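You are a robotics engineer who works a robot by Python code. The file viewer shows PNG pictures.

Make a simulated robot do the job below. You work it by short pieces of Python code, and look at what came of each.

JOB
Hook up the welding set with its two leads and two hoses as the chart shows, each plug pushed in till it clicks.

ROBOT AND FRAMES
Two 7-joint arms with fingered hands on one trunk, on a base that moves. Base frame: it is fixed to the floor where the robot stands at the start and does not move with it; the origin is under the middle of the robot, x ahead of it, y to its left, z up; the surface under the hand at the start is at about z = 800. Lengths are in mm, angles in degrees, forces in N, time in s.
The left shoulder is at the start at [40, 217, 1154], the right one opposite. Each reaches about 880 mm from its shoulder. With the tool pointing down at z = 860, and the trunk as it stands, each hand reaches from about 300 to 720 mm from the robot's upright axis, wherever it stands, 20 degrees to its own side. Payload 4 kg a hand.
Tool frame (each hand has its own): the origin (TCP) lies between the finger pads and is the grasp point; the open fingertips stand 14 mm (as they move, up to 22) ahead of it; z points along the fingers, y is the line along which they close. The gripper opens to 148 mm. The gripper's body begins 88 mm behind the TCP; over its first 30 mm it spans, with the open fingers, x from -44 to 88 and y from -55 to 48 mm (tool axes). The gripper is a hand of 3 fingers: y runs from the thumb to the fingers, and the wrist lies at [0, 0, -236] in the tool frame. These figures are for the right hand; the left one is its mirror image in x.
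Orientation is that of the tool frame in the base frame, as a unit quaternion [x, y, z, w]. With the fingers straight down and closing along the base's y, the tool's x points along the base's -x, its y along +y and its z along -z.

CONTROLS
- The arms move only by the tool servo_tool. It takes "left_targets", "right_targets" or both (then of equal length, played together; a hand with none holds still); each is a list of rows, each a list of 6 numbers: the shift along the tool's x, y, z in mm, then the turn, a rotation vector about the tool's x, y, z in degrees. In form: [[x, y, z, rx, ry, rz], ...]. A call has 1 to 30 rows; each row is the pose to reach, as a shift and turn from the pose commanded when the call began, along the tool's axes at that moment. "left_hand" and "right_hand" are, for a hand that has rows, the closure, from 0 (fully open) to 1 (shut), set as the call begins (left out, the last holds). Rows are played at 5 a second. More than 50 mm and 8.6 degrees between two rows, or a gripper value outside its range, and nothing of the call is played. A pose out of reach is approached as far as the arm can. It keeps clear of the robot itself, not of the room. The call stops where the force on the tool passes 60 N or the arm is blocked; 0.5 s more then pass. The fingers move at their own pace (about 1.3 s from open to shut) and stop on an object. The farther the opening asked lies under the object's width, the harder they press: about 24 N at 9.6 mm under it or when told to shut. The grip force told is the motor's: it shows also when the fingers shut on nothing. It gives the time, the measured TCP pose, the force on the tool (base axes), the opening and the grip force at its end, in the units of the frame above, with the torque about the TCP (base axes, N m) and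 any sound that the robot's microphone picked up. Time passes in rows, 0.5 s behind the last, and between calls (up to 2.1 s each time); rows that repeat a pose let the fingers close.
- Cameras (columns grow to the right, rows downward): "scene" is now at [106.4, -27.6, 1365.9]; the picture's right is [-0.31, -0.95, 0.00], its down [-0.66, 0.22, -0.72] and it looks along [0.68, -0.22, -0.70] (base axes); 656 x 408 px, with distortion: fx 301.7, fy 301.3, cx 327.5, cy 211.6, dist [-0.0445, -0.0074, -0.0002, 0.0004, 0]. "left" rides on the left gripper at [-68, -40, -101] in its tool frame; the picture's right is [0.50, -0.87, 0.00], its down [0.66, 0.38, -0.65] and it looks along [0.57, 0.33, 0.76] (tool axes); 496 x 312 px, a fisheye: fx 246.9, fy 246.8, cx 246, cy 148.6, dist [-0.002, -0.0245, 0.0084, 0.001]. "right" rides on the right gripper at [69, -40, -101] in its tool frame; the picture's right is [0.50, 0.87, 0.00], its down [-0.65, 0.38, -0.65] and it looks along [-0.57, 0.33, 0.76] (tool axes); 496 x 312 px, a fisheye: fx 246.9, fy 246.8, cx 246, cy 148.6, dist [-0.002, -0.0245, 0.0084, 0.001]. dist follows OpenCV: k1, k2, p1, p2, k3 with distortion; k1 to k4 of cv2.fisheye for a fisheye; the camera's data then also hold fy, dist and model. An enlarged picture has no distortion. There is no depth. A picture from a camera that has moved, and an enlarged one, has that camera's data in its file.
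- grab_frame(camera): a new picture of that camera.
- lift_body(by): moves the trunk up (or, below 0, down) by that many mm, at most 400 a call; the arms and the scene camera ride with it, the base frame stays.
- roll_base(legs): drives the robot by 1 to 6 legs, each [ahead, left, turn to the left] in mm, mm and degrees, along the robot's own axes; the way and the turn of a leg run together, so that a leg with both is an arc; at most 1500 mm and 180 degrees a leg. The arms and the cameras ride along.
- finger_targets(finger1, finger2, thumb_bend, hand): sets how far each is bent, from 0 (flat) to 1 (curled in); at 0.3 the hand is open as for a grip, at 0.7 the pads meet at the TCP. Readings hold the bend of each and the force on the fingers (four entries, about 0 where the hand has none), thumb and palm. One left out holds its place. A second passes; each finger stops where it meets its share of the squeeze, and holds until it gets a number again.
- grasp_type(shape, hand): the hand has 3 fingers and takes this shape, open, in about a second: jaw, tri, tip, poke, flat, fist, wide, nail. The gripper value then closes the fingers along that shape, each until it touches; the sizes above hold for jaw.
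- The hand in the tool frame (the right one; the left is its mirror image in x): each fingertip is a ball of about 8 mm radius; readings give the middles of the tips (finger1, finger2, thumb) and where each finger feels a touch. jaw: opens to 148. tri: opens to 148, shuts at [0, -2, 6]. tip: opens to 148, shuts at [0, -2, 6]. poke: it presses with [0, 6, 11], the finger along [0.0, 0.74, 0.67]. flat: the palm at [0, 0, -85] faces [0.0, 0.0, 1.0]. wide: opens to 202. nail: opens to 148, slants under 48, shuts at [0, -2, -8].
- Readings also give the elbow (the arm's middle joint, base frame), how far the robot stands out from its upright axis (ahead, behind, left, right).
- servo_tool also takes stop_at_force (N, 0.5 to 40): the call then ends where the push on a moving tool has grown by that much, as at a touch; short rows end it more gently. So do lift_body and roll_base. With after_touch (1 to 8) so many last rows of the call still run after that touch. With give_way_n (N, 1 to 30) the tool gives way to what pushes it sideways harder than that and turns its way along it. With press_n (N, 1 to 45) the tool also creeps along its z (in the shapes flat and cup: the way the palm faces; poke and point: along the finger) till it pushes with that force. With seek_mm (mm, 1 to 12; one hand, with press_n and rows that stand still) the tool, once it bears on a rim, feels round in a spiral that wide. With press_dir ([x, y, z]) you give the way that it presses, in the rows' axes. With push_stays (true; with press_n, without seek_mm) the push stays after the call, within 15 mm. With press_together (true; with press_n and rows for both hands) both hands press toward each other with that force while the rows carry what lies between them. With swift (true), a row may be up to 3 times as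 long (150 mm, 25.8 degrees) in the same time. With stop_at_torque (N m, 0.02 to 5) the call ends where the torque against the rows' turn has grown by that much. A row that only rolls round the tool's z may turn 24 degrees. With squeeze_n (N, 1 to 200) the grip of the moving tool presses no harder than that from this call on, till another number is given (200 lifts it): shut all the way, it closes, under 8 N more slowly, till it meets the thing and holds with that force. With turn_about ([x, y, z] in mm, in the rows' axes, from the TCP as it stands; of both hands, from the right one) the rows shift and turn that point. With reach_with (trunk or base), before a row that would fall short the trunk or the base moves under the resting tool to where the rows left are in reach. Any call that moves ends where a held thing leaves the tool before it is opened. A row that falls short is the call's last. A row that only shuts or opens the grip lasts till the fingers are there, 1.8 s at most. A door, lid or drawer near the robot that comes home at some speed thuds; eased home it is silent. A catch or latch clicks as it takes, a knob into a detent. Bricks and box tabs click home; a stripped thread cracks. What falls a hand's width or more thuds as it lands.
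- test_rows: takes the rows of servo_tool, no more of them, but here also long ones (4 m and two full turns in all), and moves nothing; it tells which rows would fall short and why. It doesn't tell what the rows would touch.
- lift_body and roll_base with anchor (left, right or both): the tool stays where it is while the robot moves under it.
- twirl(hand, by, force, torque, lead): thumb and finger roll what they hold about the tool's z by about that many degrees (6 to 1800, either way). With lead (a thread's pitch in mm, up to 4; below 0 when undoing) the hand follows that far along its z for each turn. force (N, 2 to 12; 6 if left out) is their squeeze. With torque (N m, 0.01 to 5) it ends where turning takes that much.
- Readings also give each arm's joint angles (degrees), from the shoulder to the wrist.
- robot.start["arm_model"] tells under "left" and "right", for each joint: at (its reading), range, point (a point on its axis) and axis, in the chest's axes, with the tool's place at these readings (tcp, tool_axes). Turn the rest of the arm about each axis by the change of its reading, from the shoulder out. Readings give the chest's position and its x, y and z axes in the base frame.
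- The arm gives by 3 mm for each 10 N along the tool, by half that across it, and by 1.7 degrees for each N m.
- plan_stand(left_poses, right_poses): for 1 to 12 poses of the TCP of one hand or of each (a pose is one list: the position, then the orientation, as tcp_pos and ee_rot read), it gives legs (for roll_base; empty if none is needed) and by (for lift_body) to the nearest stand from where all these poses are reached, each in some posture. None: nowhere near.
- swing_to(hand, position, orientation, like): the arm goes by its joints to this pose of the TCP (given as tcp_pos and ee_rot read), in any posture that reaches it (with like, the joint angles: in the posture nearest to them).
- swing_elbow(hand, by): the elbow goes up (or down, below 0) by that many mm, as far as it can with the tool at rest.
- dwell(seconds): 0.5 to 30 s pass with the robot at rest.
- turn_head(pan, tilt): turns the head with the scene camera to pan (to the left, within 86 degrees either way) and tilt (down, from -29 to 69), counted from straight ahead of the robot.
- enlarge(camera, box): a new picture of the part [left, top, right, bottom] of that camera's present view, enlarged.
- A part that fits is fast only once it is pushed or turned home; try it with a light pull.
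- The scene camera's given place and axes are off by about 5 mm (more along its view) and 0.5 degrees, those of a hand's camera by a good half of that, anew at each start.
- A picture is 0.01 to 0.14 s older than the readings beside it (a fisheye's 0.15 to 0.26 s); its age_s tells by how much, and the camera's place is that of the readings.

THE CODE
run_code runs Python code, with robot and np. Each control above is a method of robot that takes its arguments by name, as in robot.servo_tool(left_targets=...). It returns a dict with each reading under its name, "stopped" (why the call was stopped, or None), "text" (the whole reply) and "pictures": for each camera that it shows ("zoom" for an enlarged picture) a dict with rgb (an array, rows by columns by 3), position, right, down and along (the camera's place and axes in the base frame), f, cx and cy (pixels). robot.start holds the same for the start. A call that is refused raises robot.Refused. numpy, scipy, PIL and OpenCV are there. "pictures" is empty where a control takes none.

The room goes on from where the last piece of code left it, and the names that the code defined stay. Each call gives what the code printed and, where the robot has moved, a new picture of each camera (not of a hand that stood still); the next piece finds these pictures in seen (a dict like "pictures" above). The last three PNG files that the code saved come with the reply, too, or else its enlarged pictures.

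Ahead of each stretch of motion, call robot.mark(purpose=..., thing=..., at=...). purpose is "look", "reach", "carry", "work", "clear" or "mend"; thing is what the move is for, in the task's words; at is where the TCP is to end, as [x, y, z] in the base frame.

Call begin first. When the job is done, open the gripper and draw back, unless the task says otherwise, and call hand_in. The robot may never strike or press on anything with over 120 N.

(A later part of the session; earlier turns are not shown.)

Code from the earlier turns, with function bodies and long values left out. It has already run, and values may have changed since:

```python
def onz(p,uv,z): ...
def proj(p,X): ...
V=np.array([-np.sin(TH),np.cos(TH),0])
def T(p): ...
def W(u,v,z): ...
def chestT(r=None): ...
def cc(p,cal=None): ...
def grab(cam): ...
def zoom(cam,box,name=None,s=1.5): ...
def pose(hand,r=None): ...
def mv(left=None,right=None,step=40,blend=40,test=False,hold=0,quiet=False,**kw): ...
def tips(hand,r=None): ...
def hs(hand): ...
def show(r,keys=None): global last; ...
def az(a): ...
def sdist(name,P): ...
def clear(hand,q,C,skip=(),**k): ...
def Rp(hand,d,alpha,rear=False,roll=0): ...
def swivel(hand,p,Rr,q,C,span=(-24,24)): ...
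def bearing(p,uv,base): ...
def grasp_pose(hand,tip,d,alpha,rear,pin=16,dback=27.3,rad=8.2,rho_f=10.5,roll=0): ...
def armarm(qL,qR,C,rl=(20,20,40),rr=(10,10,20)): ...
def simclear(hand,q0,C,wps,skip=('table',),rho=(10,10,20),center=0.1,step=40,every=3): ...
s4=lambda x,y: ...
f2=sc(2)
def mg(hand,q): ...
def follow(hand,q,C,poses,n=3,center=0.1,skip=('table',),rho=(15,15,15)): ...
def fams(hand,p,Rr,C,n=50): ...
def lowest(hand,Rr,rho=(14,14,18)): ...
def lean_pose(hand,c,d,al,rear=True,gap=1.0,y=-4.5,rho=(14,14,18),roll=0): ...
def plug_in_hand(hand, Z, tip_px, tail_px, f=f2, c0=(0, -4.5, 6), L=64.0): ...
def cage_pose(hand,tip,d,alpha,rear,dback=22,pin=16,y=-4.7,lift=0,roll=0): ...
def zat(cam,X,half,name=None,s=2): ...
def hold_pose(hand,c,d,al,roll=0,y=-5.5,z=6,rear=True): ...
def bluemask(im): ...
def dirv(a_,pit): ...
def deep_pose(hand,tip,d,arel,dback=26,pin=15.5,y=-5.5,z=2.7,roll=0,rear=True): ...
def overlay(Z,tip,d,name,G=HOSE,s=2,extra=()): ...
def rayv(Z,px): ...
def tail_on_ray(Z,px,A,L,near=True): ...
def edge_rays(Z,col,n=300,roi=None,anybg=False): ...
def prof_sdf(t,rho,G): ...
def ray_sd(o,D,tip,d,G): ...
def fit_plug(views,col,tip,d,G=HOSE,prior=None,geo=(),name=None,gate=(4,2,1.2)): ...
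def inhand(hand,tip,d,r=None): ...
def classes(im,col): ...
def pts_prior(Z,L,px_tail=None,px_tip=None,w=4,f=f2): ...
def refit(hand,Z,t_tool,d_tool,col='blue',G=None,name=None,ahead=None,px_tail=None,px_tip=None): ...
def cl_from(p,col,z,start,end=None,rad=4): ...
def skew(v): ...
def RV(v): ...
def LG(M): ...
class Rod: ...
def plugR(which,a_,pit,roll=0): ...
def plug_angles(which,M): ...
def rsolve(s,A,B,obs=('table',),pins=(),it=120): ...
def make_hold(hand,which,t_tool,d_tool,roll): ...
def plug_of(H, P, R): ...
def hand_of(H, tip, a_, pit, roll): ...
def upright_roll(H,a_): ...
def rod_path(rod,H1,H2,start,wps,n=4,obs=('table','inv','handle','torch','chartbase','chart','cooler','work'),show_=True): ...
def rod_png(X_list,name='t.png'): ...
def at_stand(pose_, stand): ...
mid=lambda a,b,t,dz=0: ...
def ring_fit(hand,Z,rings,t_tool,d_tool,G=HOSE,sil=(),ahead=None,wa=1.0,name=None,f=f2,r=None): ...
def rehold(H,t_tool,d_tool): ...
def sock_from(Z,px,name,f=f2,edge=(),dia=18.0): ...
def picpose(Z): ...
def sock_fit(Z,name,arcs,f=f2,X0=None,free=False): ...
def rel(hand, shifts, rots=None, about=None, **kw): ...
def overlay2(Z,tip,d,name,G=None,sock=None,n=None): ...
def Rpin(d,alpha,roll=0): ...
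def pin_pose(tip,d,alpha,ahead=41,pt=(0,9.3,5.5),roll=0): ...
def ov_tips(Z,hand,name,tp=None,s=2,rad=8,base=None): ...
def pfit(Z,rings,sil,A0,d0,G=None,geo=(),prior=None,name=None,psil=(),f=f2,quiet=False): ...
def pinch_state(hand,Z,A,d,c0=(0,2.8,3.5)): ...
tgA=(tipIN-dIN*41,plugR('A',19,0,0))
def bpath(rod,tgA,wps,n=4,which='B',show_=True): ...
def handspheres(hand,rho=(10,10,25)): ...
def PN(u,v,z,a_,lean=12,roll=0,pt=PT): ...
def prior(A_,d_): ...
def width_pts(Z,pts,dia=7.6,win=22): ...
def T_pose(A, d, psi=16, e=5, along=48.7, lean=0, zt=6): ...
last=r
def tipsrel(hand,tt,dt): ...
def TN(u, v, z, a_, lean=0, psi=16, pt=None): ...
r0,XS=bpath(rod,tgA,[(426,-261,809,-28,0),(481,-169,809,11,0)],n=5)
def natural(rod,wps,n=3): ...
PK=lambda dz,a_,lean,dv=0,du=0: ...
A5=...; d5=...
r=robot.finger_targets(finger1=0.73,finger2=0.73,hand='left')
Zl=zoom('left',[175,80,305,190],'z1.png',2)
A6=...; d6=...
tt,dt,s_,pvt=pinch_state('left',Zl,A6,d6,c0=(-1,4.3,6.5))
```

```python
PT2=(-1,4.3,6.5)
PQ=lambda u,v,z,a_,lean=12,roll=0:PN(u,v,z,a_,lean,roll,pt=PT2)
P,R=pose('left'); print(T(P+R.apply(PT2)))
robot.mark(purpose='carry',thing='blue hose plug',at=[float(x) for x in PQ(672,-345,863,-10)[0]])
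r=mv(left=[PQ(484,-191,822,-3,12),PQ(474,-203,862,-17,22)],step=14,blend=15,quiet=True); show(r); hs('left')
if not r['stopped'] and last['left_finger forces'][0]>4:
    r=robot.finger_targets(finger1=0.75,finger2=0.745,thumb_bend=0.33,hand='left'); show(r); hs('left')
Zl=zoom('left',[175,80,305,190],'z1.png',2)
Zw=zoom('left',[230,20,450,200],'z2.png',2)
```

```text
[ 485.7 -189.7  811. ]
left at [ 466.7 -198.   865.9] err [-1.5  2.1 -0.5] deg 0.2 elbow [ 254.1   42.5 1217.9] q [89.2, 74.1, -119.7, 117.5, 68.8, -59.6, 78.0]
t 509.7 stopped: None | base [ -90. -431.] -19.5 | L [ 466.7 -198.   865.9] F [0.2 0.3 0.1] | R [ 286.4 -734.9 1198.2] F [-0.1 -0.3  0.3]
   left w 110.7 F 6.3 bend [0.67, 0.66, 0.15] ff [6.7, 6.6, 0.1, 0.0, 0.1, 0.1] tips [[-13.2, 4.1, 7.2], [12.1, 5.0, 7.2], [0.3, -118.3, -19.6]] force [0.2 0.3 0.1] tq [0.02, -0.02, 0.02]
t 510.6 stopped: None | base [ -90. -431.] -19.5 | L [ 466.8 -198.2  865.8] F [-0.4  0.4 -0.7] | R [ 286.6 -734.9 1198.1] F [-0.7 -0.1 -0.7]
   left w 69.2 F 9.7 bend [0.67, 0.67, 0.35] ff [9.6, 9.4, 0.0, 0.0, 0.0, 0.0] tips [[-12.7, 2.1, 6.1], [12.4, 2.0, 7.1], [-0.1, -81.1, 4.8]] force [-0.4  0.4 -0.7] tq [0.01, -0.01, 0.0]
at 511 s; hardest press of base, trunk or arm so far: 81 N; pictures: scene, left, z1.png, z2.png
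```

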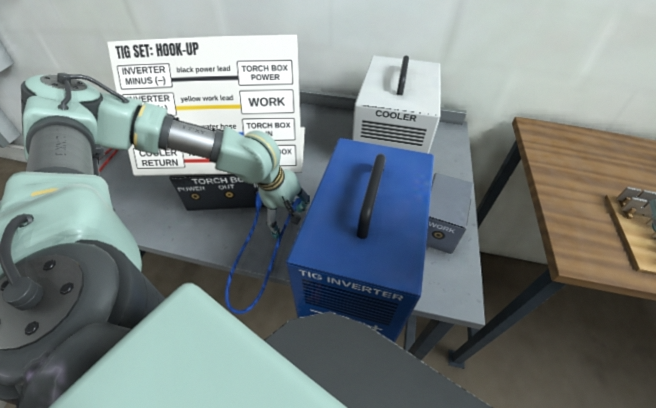

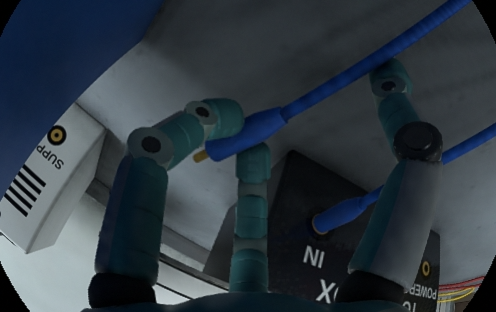

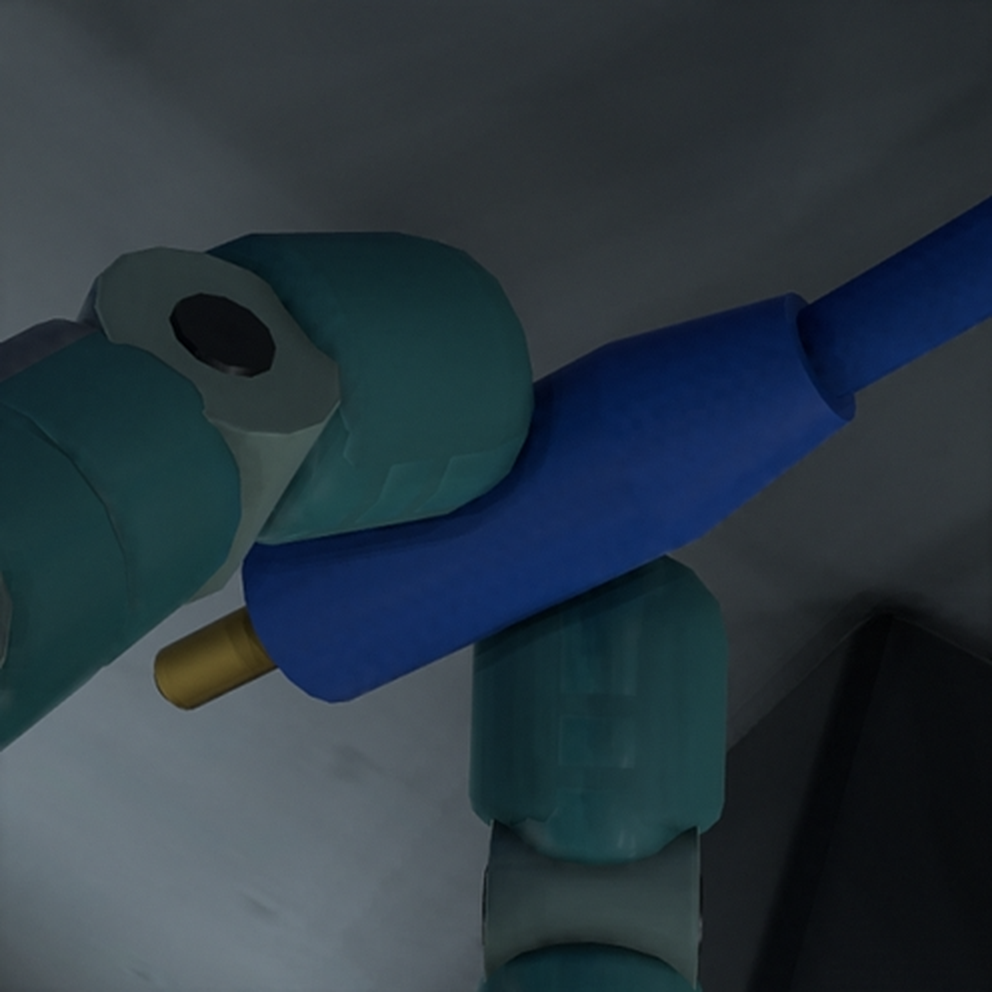

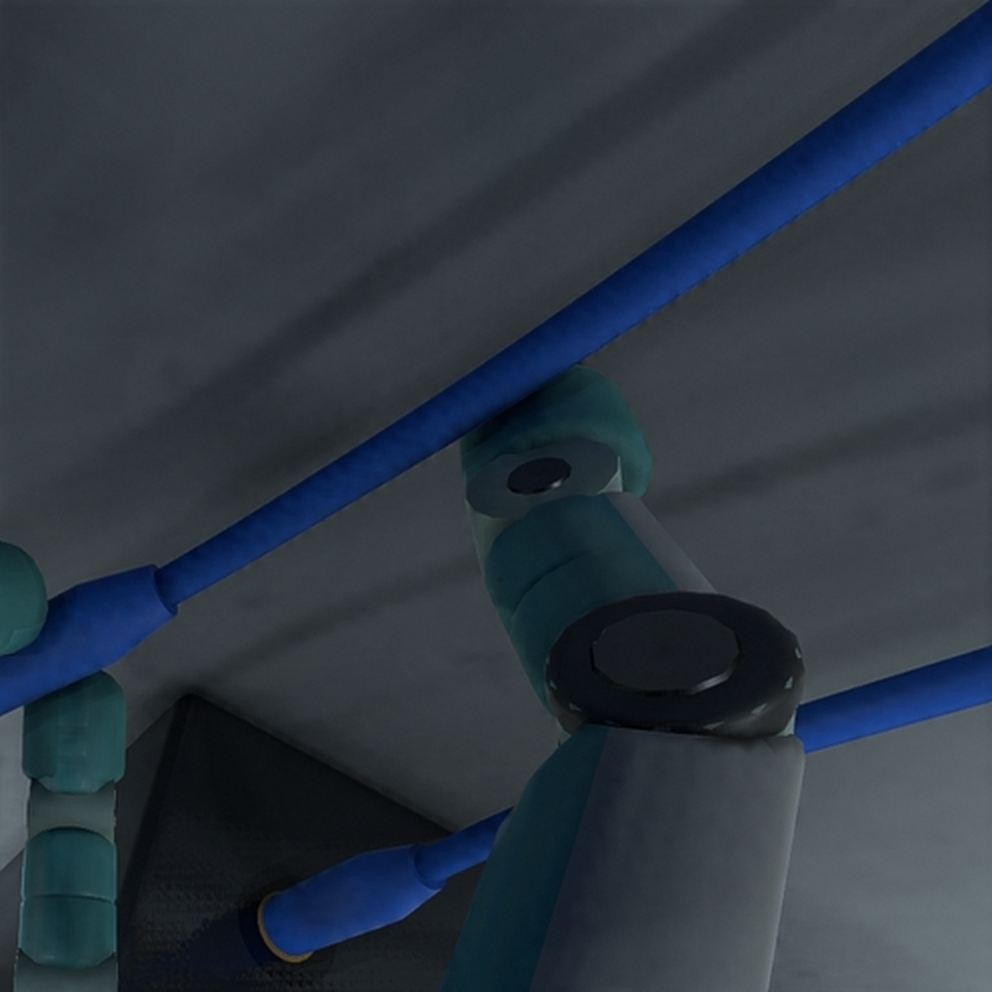

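```python
P,R=pose('left')
A7,d7,g=pfit(Zl,{'tail':[(785,305),(797,360),(820,403),(843,421)],'cone':[(613,342),(700,540)],'face':[(243,585),(260,642),(300,689),(335,702)],'tip':[(153,668),(165,696),(187,710)]},[(560,370),(620,574),(420,668)],P+R.apply(tt),R.apply(dt),name='z3.png')
tt,dt,s_,pvt=pinch_state('left',Zl,A7,d7,c0=(0,2,6.5))
tipsrel('left',tt,dt)
hp=width_pts(Zw,[(260,530),(380,455),(510,372),(640,280),(800,160)],win=12)
Pw,Rw=pose('left',picpose(Zw))
for h_ in hp: print(Rw.inv().apply(W(*h_)-Pw))
```

```text
pfit rms 0.13 tip [ 509.6 -206.5  870.2] az -12.5 pitch 17.4 {}
  in hand: tip [ 4.3 39.2 10. ] a_rel 4.1 yaw 4.2 ahead 37.6 pivot [1.6 1.8 7.2]
   behind tip 38.5 left -14.2 above 1.1
   behind tip 36.7 left 10.8 above 0.2
   behind tip 120.4 left 4.5 above -3.6
(np.int64(269), np.int64(527)) w 44.5 [ 437. -186.  836.]
(np.int64(389), np.int64(453)) w 47.8 [ 419. -181.  824.]
(np.int64(521), np.int64(368)) w 51.3 [ 400. -175.  809.]
(np.int64(651), np.int64(281)) w 58.6 [ 382. -175.  804.]
(np.int64(809), np.int64(171)) w 64.5 [ 363. -171.  792.]
[  2.5 -43.2  14.1]
[  2.2 -65.5  18.6]
[  2.2 -89.   24.8]
[  -2.4 -107.    22.9]
[  -4.3 -129.6   27.7]
at 511 s; hardest press of base, trunk or arm so far: 81 N; pictures: z3.png
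```

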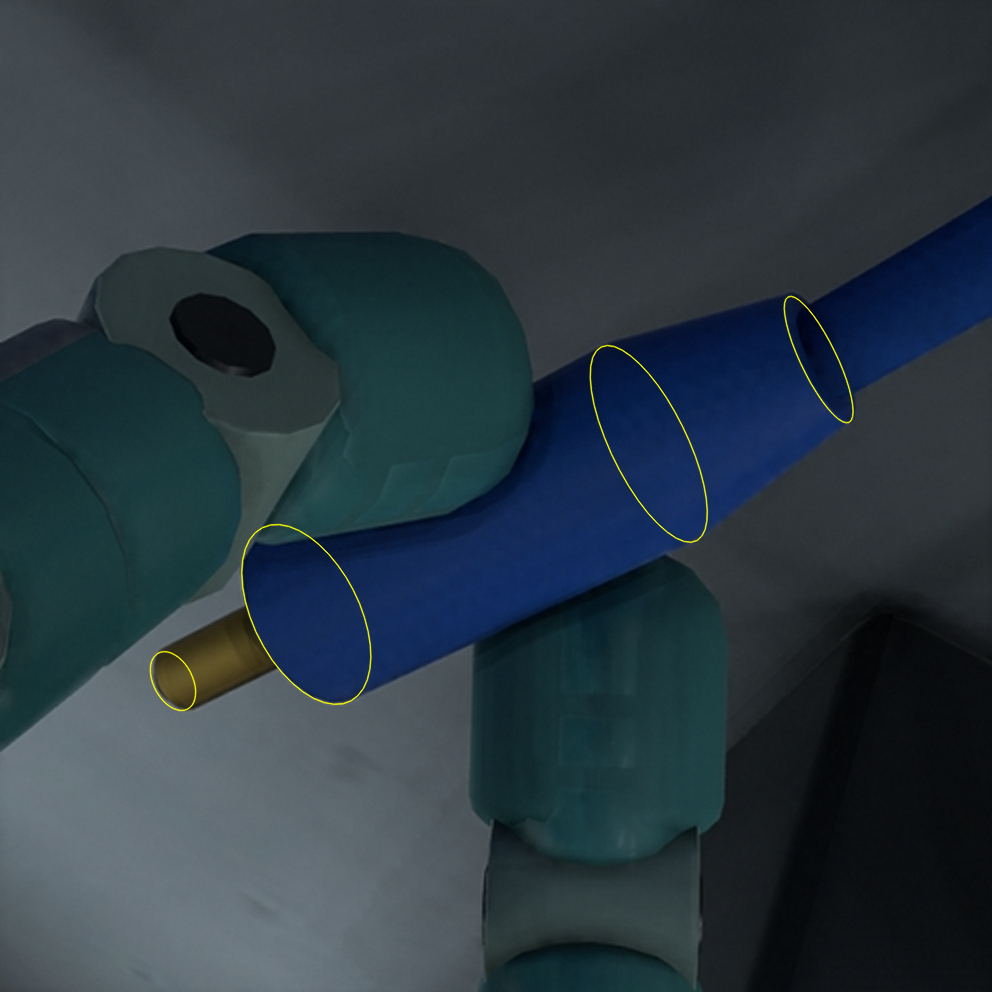

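```python
PT2=(0,2,6.5)
PQ=lambda u,v,z,a_,lean=12,roll=0:PN(u,v,z,a_,lean,roll,pt=PT2)
C=chestT(last); q0=np.array(last['left_joint angles'])
carry=[PQ(470,-208,940,-20,40),PQ(484,-220,1018,-19,46),PQ(530,-238,1046,-20,42),PQ(595,-272,1042,-24,32),PQ(652,-295,990,-24,22),PQ(662,-318,905,-20,16)]
q3=simclear('left',q0,C,carry+[PQ(668,-345,863,-10,16),PQ(684,-345,863,-8,18)],rho=(14,14,81),every=1)
r2,XC=bpath(r0,tgA,[(481,-169,809,11,0),(472,-200,862,-12,17),(470,-208,940,-15,36),(484,-220,1018,-14,42),(530,-238,1046,-15,38),(595,-272,1042,-19,28),(652,-295,990,-19,18),(662,-318,905,-13,8),(668,-345,863,0,3)],n=3)
```

```text
0 tcp [ 464. -199.  885.] err 0 q [  89.   76. -118.  121.   65.  -60.   80.] mg 23 elb [ 246.   52. 1220.] [(20, 'chart', 'finger'), (20, 'chartbase', 'finger')]
1 tcp [ 464. -203.  916.] err 0 q [  90.   81. -117.  127.   56.  -59.   83.] mg 17 elb [ 224.   68. 1222.] [(30, 'chart', 'finger'), (30, 'chartbase', 'finger')]
2 tcp [ 467. -207.  952.] err 0 q [  91.   84. -115.  131.   51.  -60.   85.] mg 13 elb [ 206.   79. 1224.] [(35, 'chart', 'finger'), (37, 'chartbase', 'finger')]
3 tcp [ 473. -213.  988.] err 0 q [  94.   86. -112.  134.   53.  -63.   85.] mg 10 elb [ 199.   83. 1228.] [(32, 'inv', 'cam'), (50, 'chart', 'finger')]
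4 tcp [ 488. -221. 1021.] err 0 q [  98.   84. -110.  133.   61.  -66.   83.] mg 11 elb [ 207.   79. 1235.] [(28, 'inv', 'cam'), (57, 'chart', 'finger')]
5 tcp [ 517. -234. 1041.] err 0 q [ 102.   80. -108.  127.   71.  -68.   78.] mg 17 elb [ 232.   63. 1246.] [(29, 'inv', 'finger'), (48, 'chart', 'finger')]
6 tcp [ 550. -249. 1048.] err 0 q [ 104.   73. -107.  117.   81.  -68.   70.] mg 27 elb [ 264.   37. 1259.] [(21, 'inv', 'finger'), (39, 'chart', 'finger')]
7 tcp [ 583. -266. 1042.] err 0 q [ 104.   66. -108.  105.   91.  -68.   61.] mg 39 elb [ 296.    5. 1269.] [(33, 'chart', 'finger'), (40, 'inv', 'finger')]
8 tcp [ 614. -279. 1025.] err 0 q [ 102.   58. -108.   93.   99.  -68.   53.] mg 39 elb [ 324.  -32. 1271.] [(34, 'chart', 'finger'), (34, 'inv', 'cam')]
9 tcp [ 638. -290.  999.] err 0 q [  99.   52. -108.   81.  105.  -68.   47.] mg 39 elb [ 347.  -69. 1263.] [(15, 'inv', 'cam'), (37, 'chart', 'finger')]
10 tcp [ 651. -301.  966.] err 0 q [  95.   46. -109.   72.  108.  -68.   44.] mg 38 elb [ 363. -102. 1248.] [(9, 'inv', 'cam'), (40, 'cooler', 'finger')]
11 tcp [ 656. -312.  930.] err 0 q [  91.   42. -109.   66.  109.  -67.   44.] mg 38 elb [ 372. -128. 1230.] [(19, 'inv', 'cam'), (30, 'cooler', 'finger')]
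12 tcp [ 661. -327.  896.] err 0 q [  87.   37. -110.   59.  109.  -66.   47.] mg 37 elb [ 379. -158. 1210.] [(24, 'cooler', 'finger'), (29, 'inv', 'cam')]
13 tcp [ 668. -342.  872.] err 0 q [  85.   32. -111.   53.  108.  -64.   52.] mg 36 elb [ 383. -186. 1195.] [(20, 'cooler', 'finger'), (35, 'inv', 'fore')]
14 tcp [ 680. -344.  869.] err 0 q [  84.   30. -111.   49.  107.  -62.   52.] mg 36 elb [ 384. -198. 1189.] [(11, 'cooler', 'finger'), (34, 'inv', 'fore')]
worst (9, 'inv', 'cam', 10)
[ 472. -200.  862.  -12.   17.] m(roll,pitch,yaw) [ 2. -2. 10.] f [-0.1 -0.  -0.2] other 31.0 umin [ 212. -154.  774.] ['table', 'torch']
[ 470. -208.  940.  -15.   36.] m(roll,pitch,yaw) [ 4. -4. 21.] f [-0.3 -0.1 -0.4] other 25.0 umin [ 236. -182.  783.] ['torch']
[ 484. -220. 1018.  -14.   42.] m(roll,pitch,yaw) [ 3.  2. 25.] f [-0.3 -0.1 -0.5] other 22.0 umin [ 243. -226.  860.] ['torch']
[ 530. -238. 1046.  -15.   38.] m(roll,pitch,yaw) [ 3.  2. 28.] f [-0.4 -0.1 -0.5] other 39.0 umin [ 273. -258.  906.] ['torch']
[ 595. -272. 1042.  -19.   28.] m(roll,pitch,yaw) [-1.  7. 22.] f [-0.5  0.  -0.4] other 53.0 umin [ 308. -237.  950.] ['inv', 'torch']
[ 652. -295.  990.  -19.   18.] m(roll,pitch,yaw) [-6. 16. 12.] f [-0.6  0.2 -0.3] other 58.0 umin [ 344. -244.  971.] ['inv', 'torch']
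[ 662. -318.  905.  -13.    8.] m(roll,pitch,yaw) [-14.  25. -13.] f [-0.7  0.4 -0.1] other 44.0 umin [ 349. -212.  918.] ['inv', 'torch']
[ 668. -345.  863.    0.    3.] m(roll,pitch,yaw) [-20.  30. -84.] f [-0.6  1.1 -0. ] other 43.0 umin [ 356. -222.  901.] ['inv', 'torch']
at 511 s; hardest press of base, trunk or arm so far: 81 N; pictures: none, as the robot has not moved
```

```python
r=mv(left=carry[:5],step=24,blend=40,quiet=True); show(r); hs('left')
Zl=zoom('left',[175,80,305,190],'z1.png',2)
Zw=zoom('left',[230,20,450,200],'z2.png',2)
```

```text
left at [ 645.8 -294.3  995. ] err [-2.3 -1.1 -0.3] deg 0.4 elbow [ 351.6  -78.4 1267.2] q [98.9, 50.4, -109.5, 79.2, 106.5, -68.2, 45.6]
t 514.6 stopped: None | base [ -90. -431.] -19.5 | L [ 645.8 -294.3  995. ] F [-0.7 -0.3  0.4] | R [ 286.3 -735.  1198.2] F [-0.3  0.6  0.1]
   left w 69.0 F 9.5 bend [0.68, 0.68, 0.35] ff [9.6, 9.4, 0.1, 0.1, 0.0, 0.0] tips [[-12.7, 2.1, 6.1], [13.8, 1.1, 6.0], [-0.1, -81.1, 4.8]] force [-0.7 -0.3  0.4] tq [-0.03, 0.03, 0.03]
at 518 s; hardest press of base, trunk or arm so far: 81 N; pictures: scene, left, z1.png, z2.png
```

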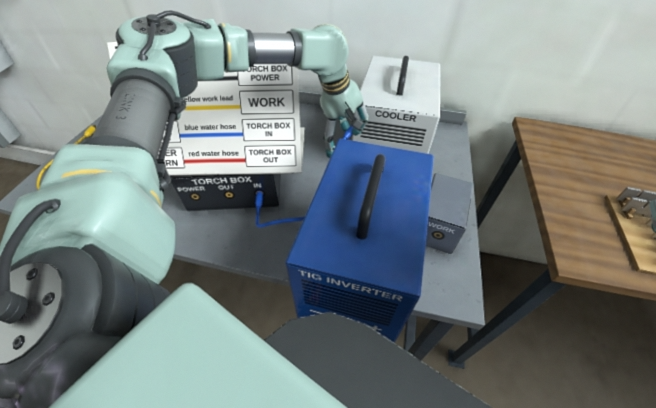

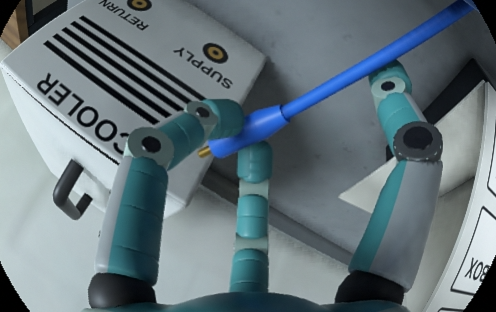

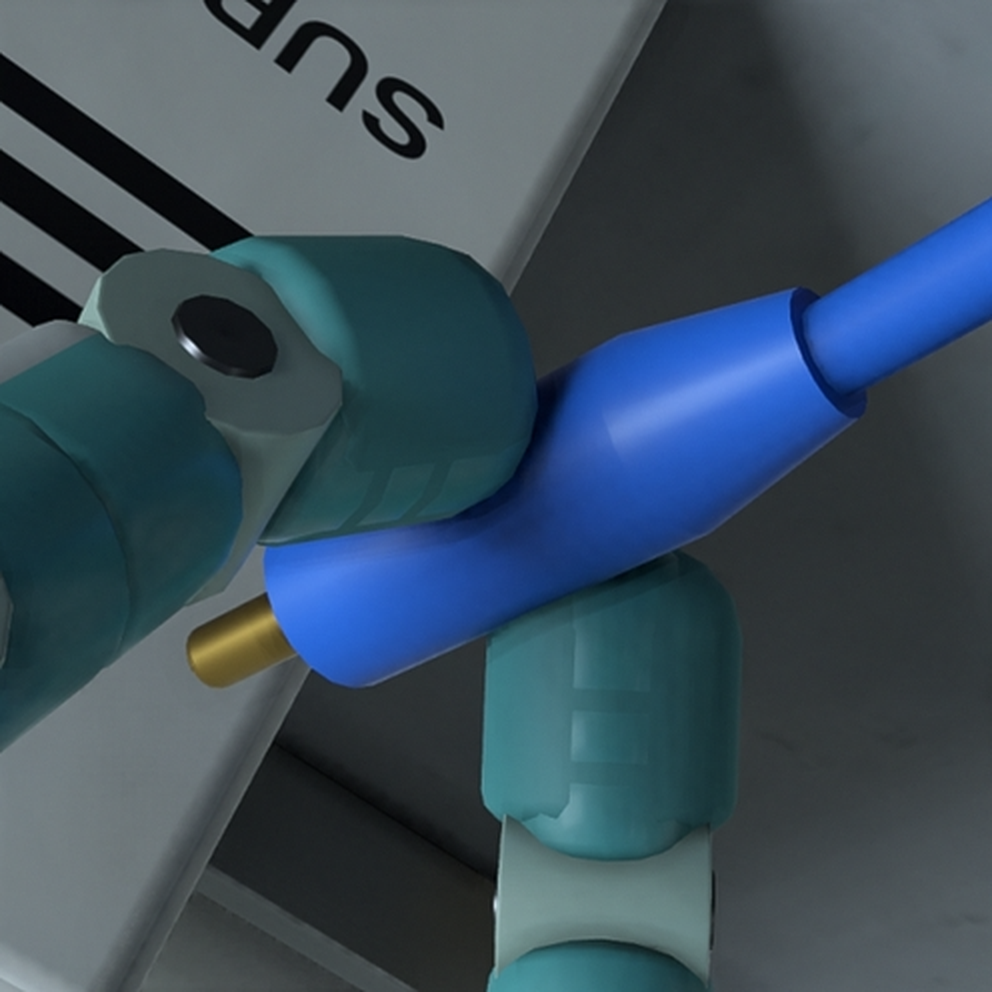

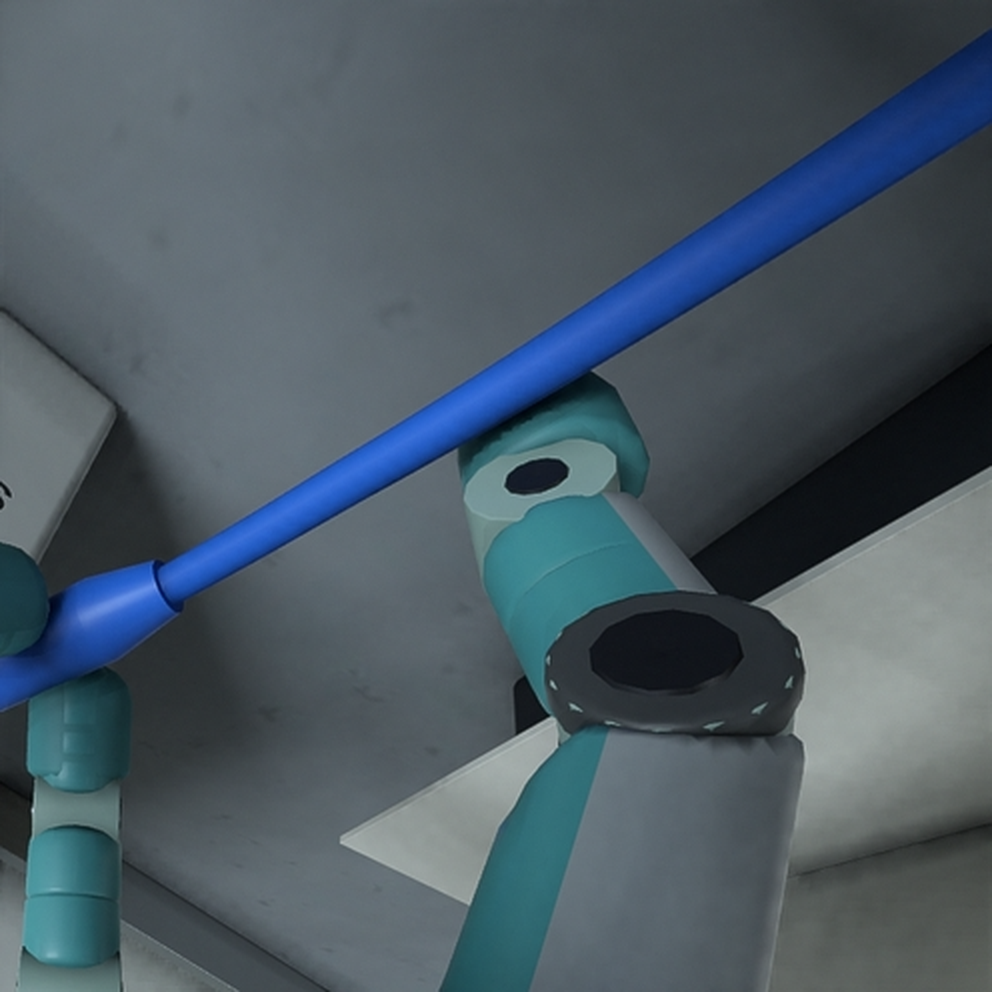

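```python
P,R=pose('left')
A7,d7,g=pfit(Zl,{'tail':[(791,300),(800,350),(825,396),(852,417)],'cone':[(615,337),(708,534)],'face':[(265,580),(285,635),(325,677),(358,687)],'tip':[(187,650),(197,675),(218,687)]},[(570,360),(630,567),(440,655)],P+R.apply(tt),R.apply(dt),name='z3.png')
tt,dt,s_,pvt=pinch_state('left',Zl,A7,d7,c0=(0,2,6.5))
tipsrel('left',tt,dt)
hp=width_pts(Zw,[(260,535),(380,462),(510,385),(640,305),(800,190)],dia=7.0,win=8)
Pw,Rw=pose('left',picpose(Zw))
for h_ in hp: print(Rw.inv().apply(W(*h_)-Pw))
Zs=zoom('left',[185,25,245,80],'z1.png',2)
```

```text
pfit rms 0.04 tip [ 686.3 -305.9  998. ] az -17.0 pitch 13.8 {}
  in hand: tip [ 5.9 37.5 13.1] a_rel 8.4 yaw 6.7 ahead 36.5 pivot [1.7 1.6 7.7]
   behind tip 37.9 left -14.3 above 1.4
   behind tip 35.8 left 12.1 above 1.8
   behind tip 118.4 left 7.9 above -9.2
(np.int64(267), np.int64(528)) w 51.3 [ 603. -289.  988.]
(np.int64(385), np.int64(459)) w 58.2 [ 588. -285.  984.]
(np.int64(510), np.int64(383)) w 58.5 [ 577. -276.  967.]
(np.int64(636), np.int64(306)) w 65.7 [ 563. -273.  963.]
(np.int64(806), np.int64(197)) w 72.1 [ 548. -266.  951.]
[-11.8 -42.8  -9.4]
[-14.9 -59.2 -11.5]
[-11.1 -77.9  -1.4]
[-13.5 -92.4  -2.2]
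[ -13.9 -112.6    2.5]
at 521 s; hardest press of base, trunk or arm so far: 81 N; pictures: z3.png, z1.png
```

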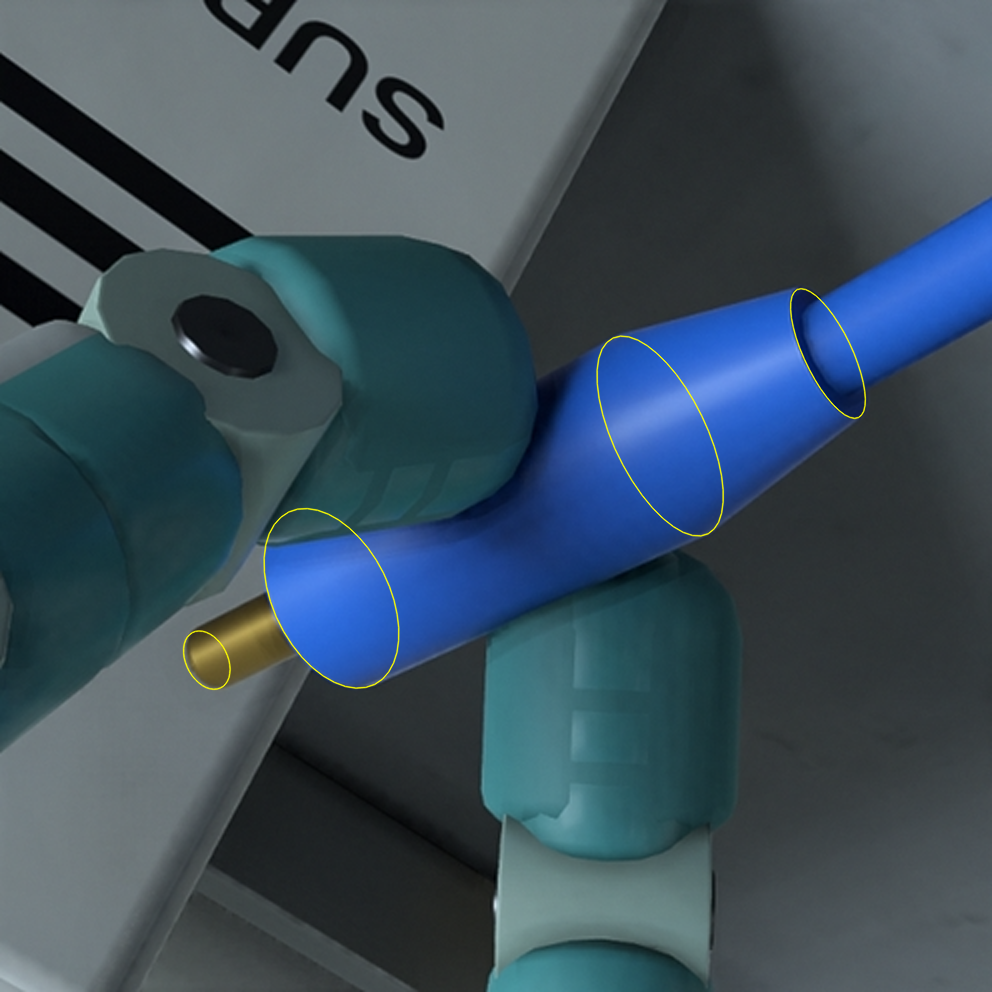

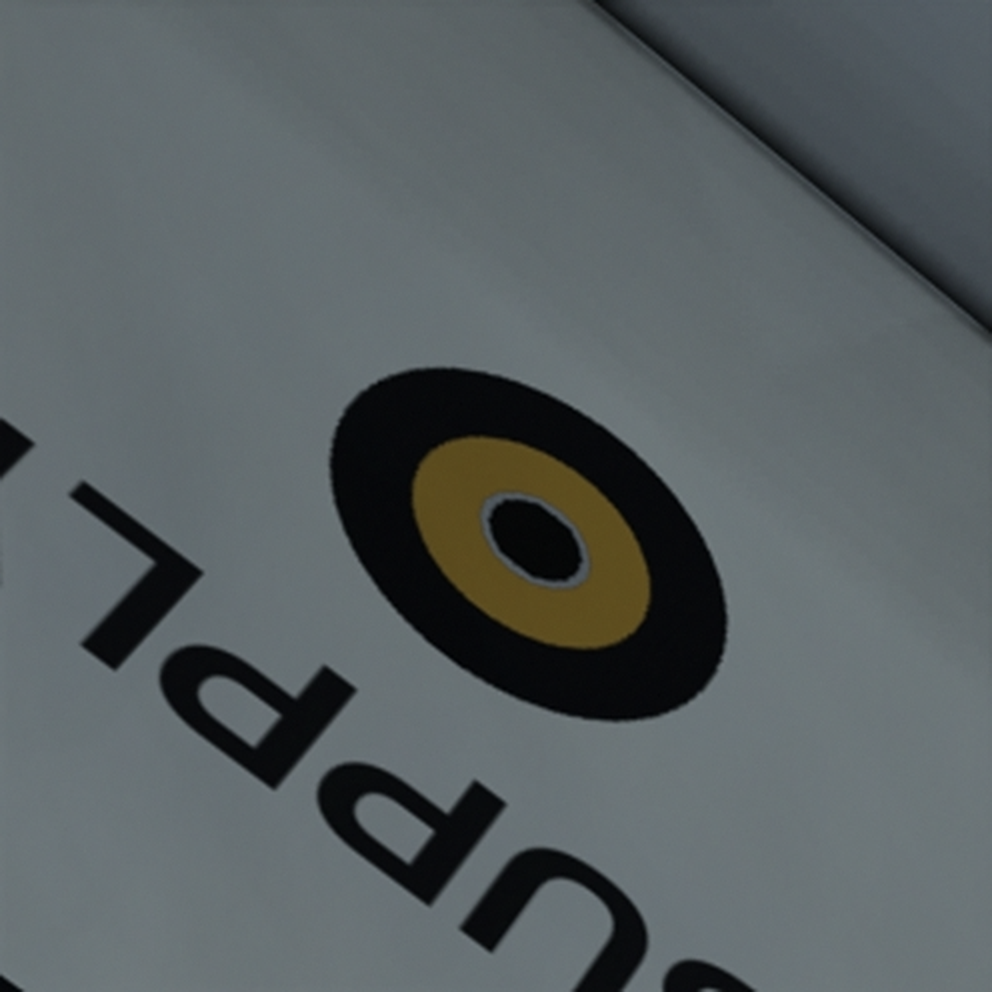

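```python
XS_=sock_fit(Zs,'SUPPLY',{30.2:[(331,465),(440,368),(727,615),(620,721),(600,425),(430,635)],18:[(412,495),(478,436),(651,597),(585,649)]},free=True)
r=mv(left=[PQ(662,-316,915,-21,20),PQ(668,-338,872,-13,18),PQ(670,-346,863,-9,18)],step=18,blend=25,hold=1,quiet=True); show(r); hs('left')
Zl=zoom('left',[150,70,300,220],'z1.png',2)
```

```text
socket [ 725.2 -344.6  860.9] rms 0.23
left at [ 657.2 -315.8  929.4] err [-9.  29.6 60.8] deg 12.0 elbow [ 366.9 -116.  1231.2] q [90.9, 43.8, -109.0, 70.2, 104.3, -64.4, 46.4]
t 522.3 stopped: stopped in row 7 (left hand): the held thing left the tool; the commanded pose is now the measured one | base [ -90. -431.] -19.5 | L [ 657.2 -315.8  929.4] F [-0.2 -0.7 -0.4] | R [ 286.8 -733.5 1197.8] F [-0.3 -0.2  0.3]
   > heard: thud
   left w 67.5 F 0.1 bend [0.72, 0.72, 0.35] ff [0.0, 0.0, 0.0, 0.0, 0.0, 0.1] tips [[-5.8, 1.9, 3.1], [6.2, 0.3, 4.0], [-0.1, -81.1, 4.8]] force [-0.2 -0.7 -0.4] tq [0.0, -0.01, -0.01]
at 523 s; hardest press of base, trunk or arm so far: 81 N; pictures: scene, left, z1.png
```

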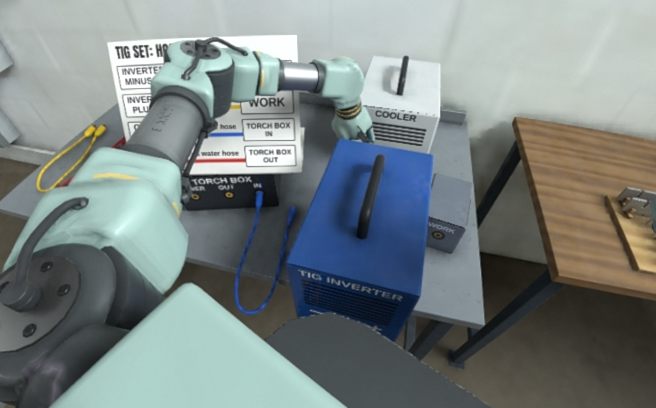

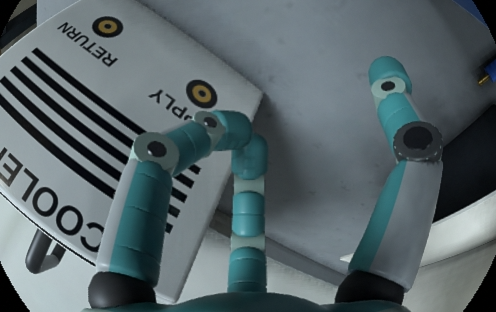

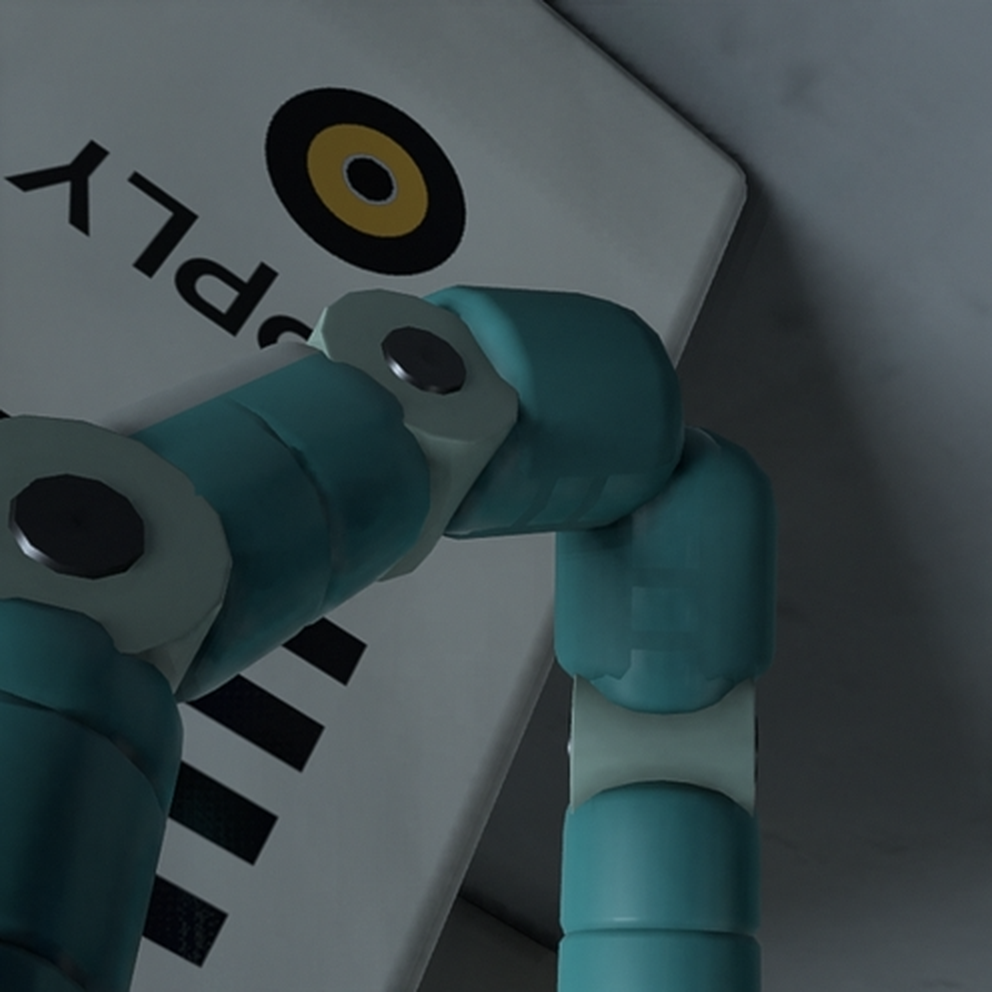

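```python
print(Zs.keys())
print(last['text'])
Z=zoom('scene',[215,165,325,325],'z1.png',2)
```

```text
dict_keys(['position', 'right', 'down', 'along', 'f', 'cx', 'cy', 'age_s', 'rgb', 'cam', 'B'])
time_s: 522.3
left_tcp_pos: [531.8, -498.8, 929.4]
left_ee_rot: [0.887, 0.429, 0.077, 0.156]
left_contact_force: [-0.4, -0.6, -0.4]
left_torque: [0.0, -0.01, -0.01]
left_grip_width: 67.5
left_grip_force: 0.1
left_shape: fingers
left_bend: [0.72, 0.72, 0.35]
left_finger forces: [0.0, 0.0, 0.0, 0.0, 0.0, 0.1]
left_fingertips: [[-5.8, 1.9, 3.1], [6.2, 0.3, 4.0], [-0.1, -81.1, 4.8]]
left_joint angles: [90.9, 43.8, -109.0, 70.2, 104.3, -64.4, 46.4]
left_elbow: [315.0, -221.0, 1231.2]
right_tcp_pos: [53.0, -785.8, 1197.8]
right_ee_rot: [0.596, 0.781, -0.069, 0.175]
right_contact_force: [-0.3, -0.1, 0.3]
right_torque: [-0.03, 0.01, 0.03]
right_grip_width: 0.1
right_grip_force: 15.9
right_shape: jaw
right_bend: [0.71, 0.71, 0.7]
right_finger forces: [0.0, 0.1, 0.0, 0.0, 0.1, 0.1]
right_fingertips: [[4.7, 2.4, 5.9], [-4.6, 3.0, 6.4], [-0.1, -7.1, 5.4]]
right_joint angles: [111.9, 34.5, -80.6, 118.6, -134.8, 134.4, 160.4]
right_elbow: [-192.2, -903.9, 1361.5]
left joints allow a turn about the tool's z of: [220.0, -130.0]
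trunk travel left (down, up): [-407.0, 99.0]
robot x, y, heading: [-215.7, -384.4, -37.0]
stands out: [684.0, 276.0, 522.0, 464.0]
chest position: [-210.0, -384.9, 1235.9]
chest axes: [[0.7941, -0.6077, -0.0042], [0.6077, 0.7942, -0.0009], [0.0039, -0.0019, 1.0]]
head pan, tilt: [34.9, 49.9]
heard: thud
hardest press of base, trunk or arm so far: 81 N
stops so far: 1
stopped in row 7 (left hand): the held thing left the tool; the commanded pose is now the measured one
at 523 s; hardest press of base, trunk or arm so far: 81 N; pictures: z1.png
```

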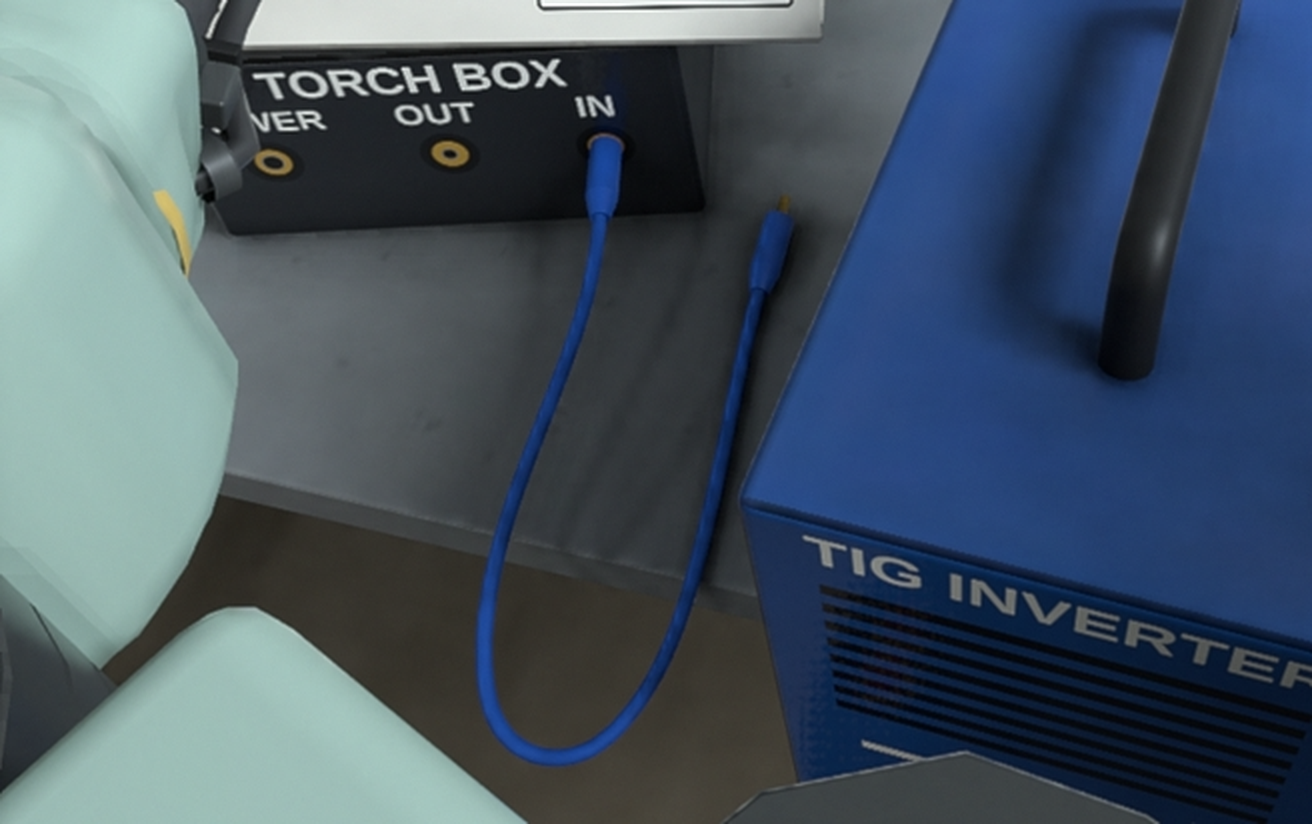

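```python
S=grab('scene')
for i in (4,5,6):
    print(i,[tuple(np.round(proj(cc(S),W(*x))[0]).astype(int).tolist()) for x in XC[i][:13]])
print(XC[5].round())
```

```text
4 [(259, 190), (257, 208), (257, 215), (257, 221), (258, 227), (260, 231), (263, 235), (267, 238), (272, 241), (280, 243), (291, 242), (304, 236), (312, 226)]
5 [(259, 190), (257, 208), (257, 215), (258, 221), (260, 225), (263, 227), (268, 228), (273, 227), (280, 225), (289, 222), (300, 217), (312, 210), (319, 202)]
6 [(259, 190), (257, 208), (257, 216), (259, 223), (261, 228), (265, 232), (271, 233), (278, 233), (286, 230), (295, 225), (306, 218), (316, 210), (322, 203)]
[[ 504.  -87.  860.]
 [ 444. -108.  860.]
 [ 421. -121.  864.]
 [ 399. -135.  873.]
 [ 381. -150.  885.]
 [ 366. -167.  900.]
 [ 356. -185.  917.]
 [ 349. -204.  936.]
 [ 345. -223.  954.]
 [ 344. -244.  971.]
 [ 351. -266.  986.]
 [ 369. -285.  993.]
 [ 395. -292.  990.]
 [ 421. -290.  983.]
 [ 446. -284.  976.]
 [ 472. -278.  971.]
 [ 499. -275.  968.]
 [ 526. -273.  967.]
 [ 553. -274.  968.]
 [ 580. -276.  971.]
 [ 606. -281.  976.]
 [ 631. -288.  983.]
 [ 688. -307. 1002.]]
at 523 s; hardest press of base, trunk or arm so far: 81 N; pictures: none, as the robot has not moved
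```

```python
tB=onz(Z,f2(787,197),813)+V*6; tl=onz(Z,f2(760,292),807)+V*6; print(T(tB),T(tl))
robot.mark(purpose='mend',thing='blue hose plug',at=[float(x) for x in PN(486,-188,835,0)[0]])
out=[PN(648,-305,985,-18,14),PN(596,-275,1040,-16),PN(530,-240,1046,-16),PN(482,-218,1020,-16),PN(468,-200,900,-10),PN(480,-192,845,-2)]
C=chestT(last); q0=np.array(last['left_joint angles'])
q1=simclear('left',q0,C,out,rho=(14,14,81),every=0)
r=mv(left=out,step=45,quiet=True); show(r)
if not r['stopped']:
    r=robot.finger_targets(finger1=0.62,finger2=0.62,thumb_bend=0.85,hand='left'); show(r); hs('left')
    Zl=zoom('left',[175,80,305,190],'z1.png',2)
```

```text
[ 523.  -179.5  813. ] [ 461.6 -185.2  807. ]
worst (7, 'torch', 'finger', 12)
left at [ 476.8 -189.4  844.9] err [ 0.5  2.5 -2.9] deg 0.3 elbow [ 289.6    9.7 1222.3] q [90.2, 67.2, -121.5, 107.6, 84.0, -64.6, 85.5]
t 525.4 stopped: None | base [ -90. -431.] -19.5 | L [ 476.8 -189.4  844.9] F [ 0.7 -0.5  1. ] | R [ 287.7 -733.5 1199. ] F [-0.  -0.9  0.1]
t 526.7 stopped: None | base [ -90. -431.] -19.5 | L [ 477.  -189.5  845.2] F [-0.7  0.2 -0.2] | R [ 287.7 -733.5 1199. ] F [ 0.4 -1.   0.4]
   left w 8.5 F 0.0 bend [0.63, 0.62, 0.72] ff [0.1, 0.0, 0.0, 0.1, 0.0, 0.0] tips [[-19.3, 11.2, 5.8], [20.8, 11.0, 6.1], [-0.7, 1.0, -3.7]] force [-0.7  0.2 -0.2] tq [-0.02, -0.01, 0.0]
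at 527 s; hardest press of base, trunk or arm so far: 81 N; pictures: scene, left, z1.png
```

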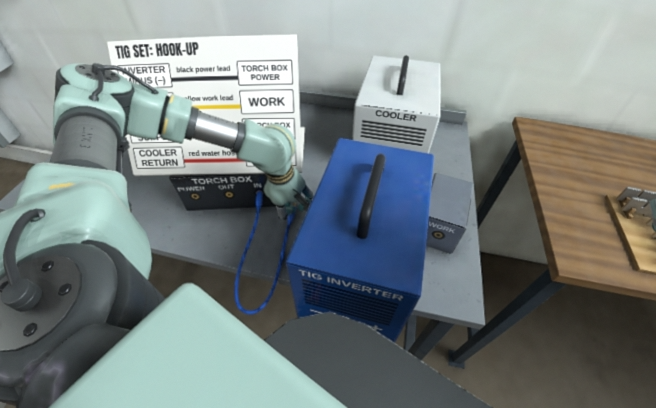

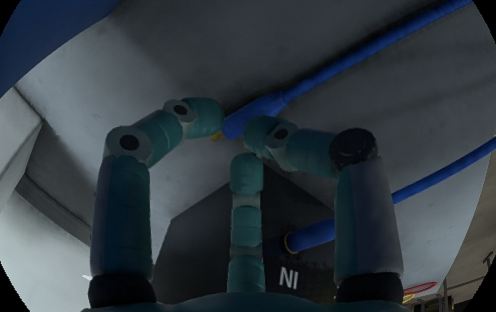

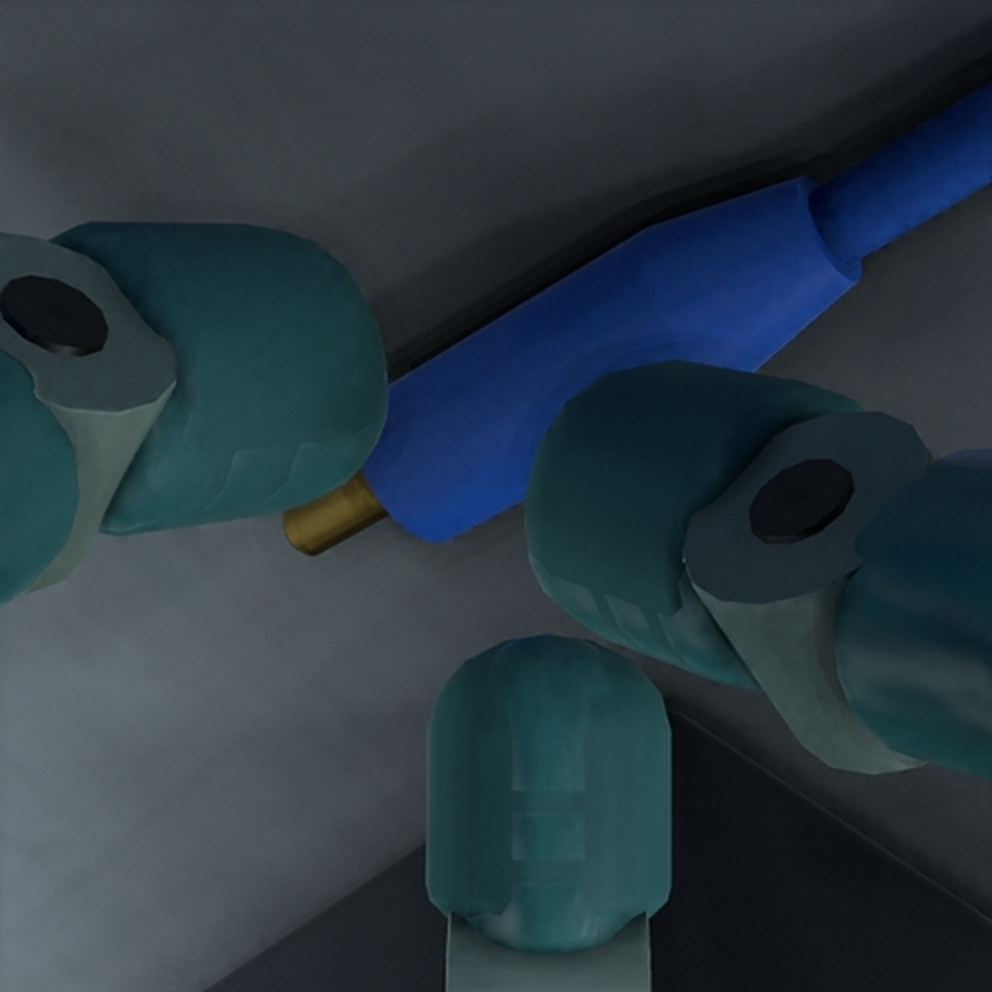

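```python
A5,d5,g=pfit(Zl,{'tail':[(799,186),(806,225),(828,263),(850,281)],'cone':[(647,229)],'face':[(364,470),(380,505),(410,533),(440,542)],'tip':[(284,520),(293,546),(312,555)]},[(580,270),(420,366),(500,513)],tB,az(6),name='z2.png')
tt,dt,s_,pvt=pinch_state('left',Zl,A5,d5,c0=(0,7.5,6))
tipsrel('left',tt,dt)
```

```text
pfit rms 0.09 tip [ 524.4 -176.3  812.8] az 5.2 pitch 5.5 {}
  in hand: tip [14.4 37.8 40.6] a_rel 6.4 yaw 7.3 ahead 35.5 pivot [ 9.9  2.8 36.7]
   behind tip 34.3 left -30.0 above 31.2
   behind tip 29.4 left 9.8 above 31.5
   behind tip 43.1 left -10.3 above 39.8
at 527 s; hardest press of base, trunk or arm so far: 81 N; pictures: z2.png
```

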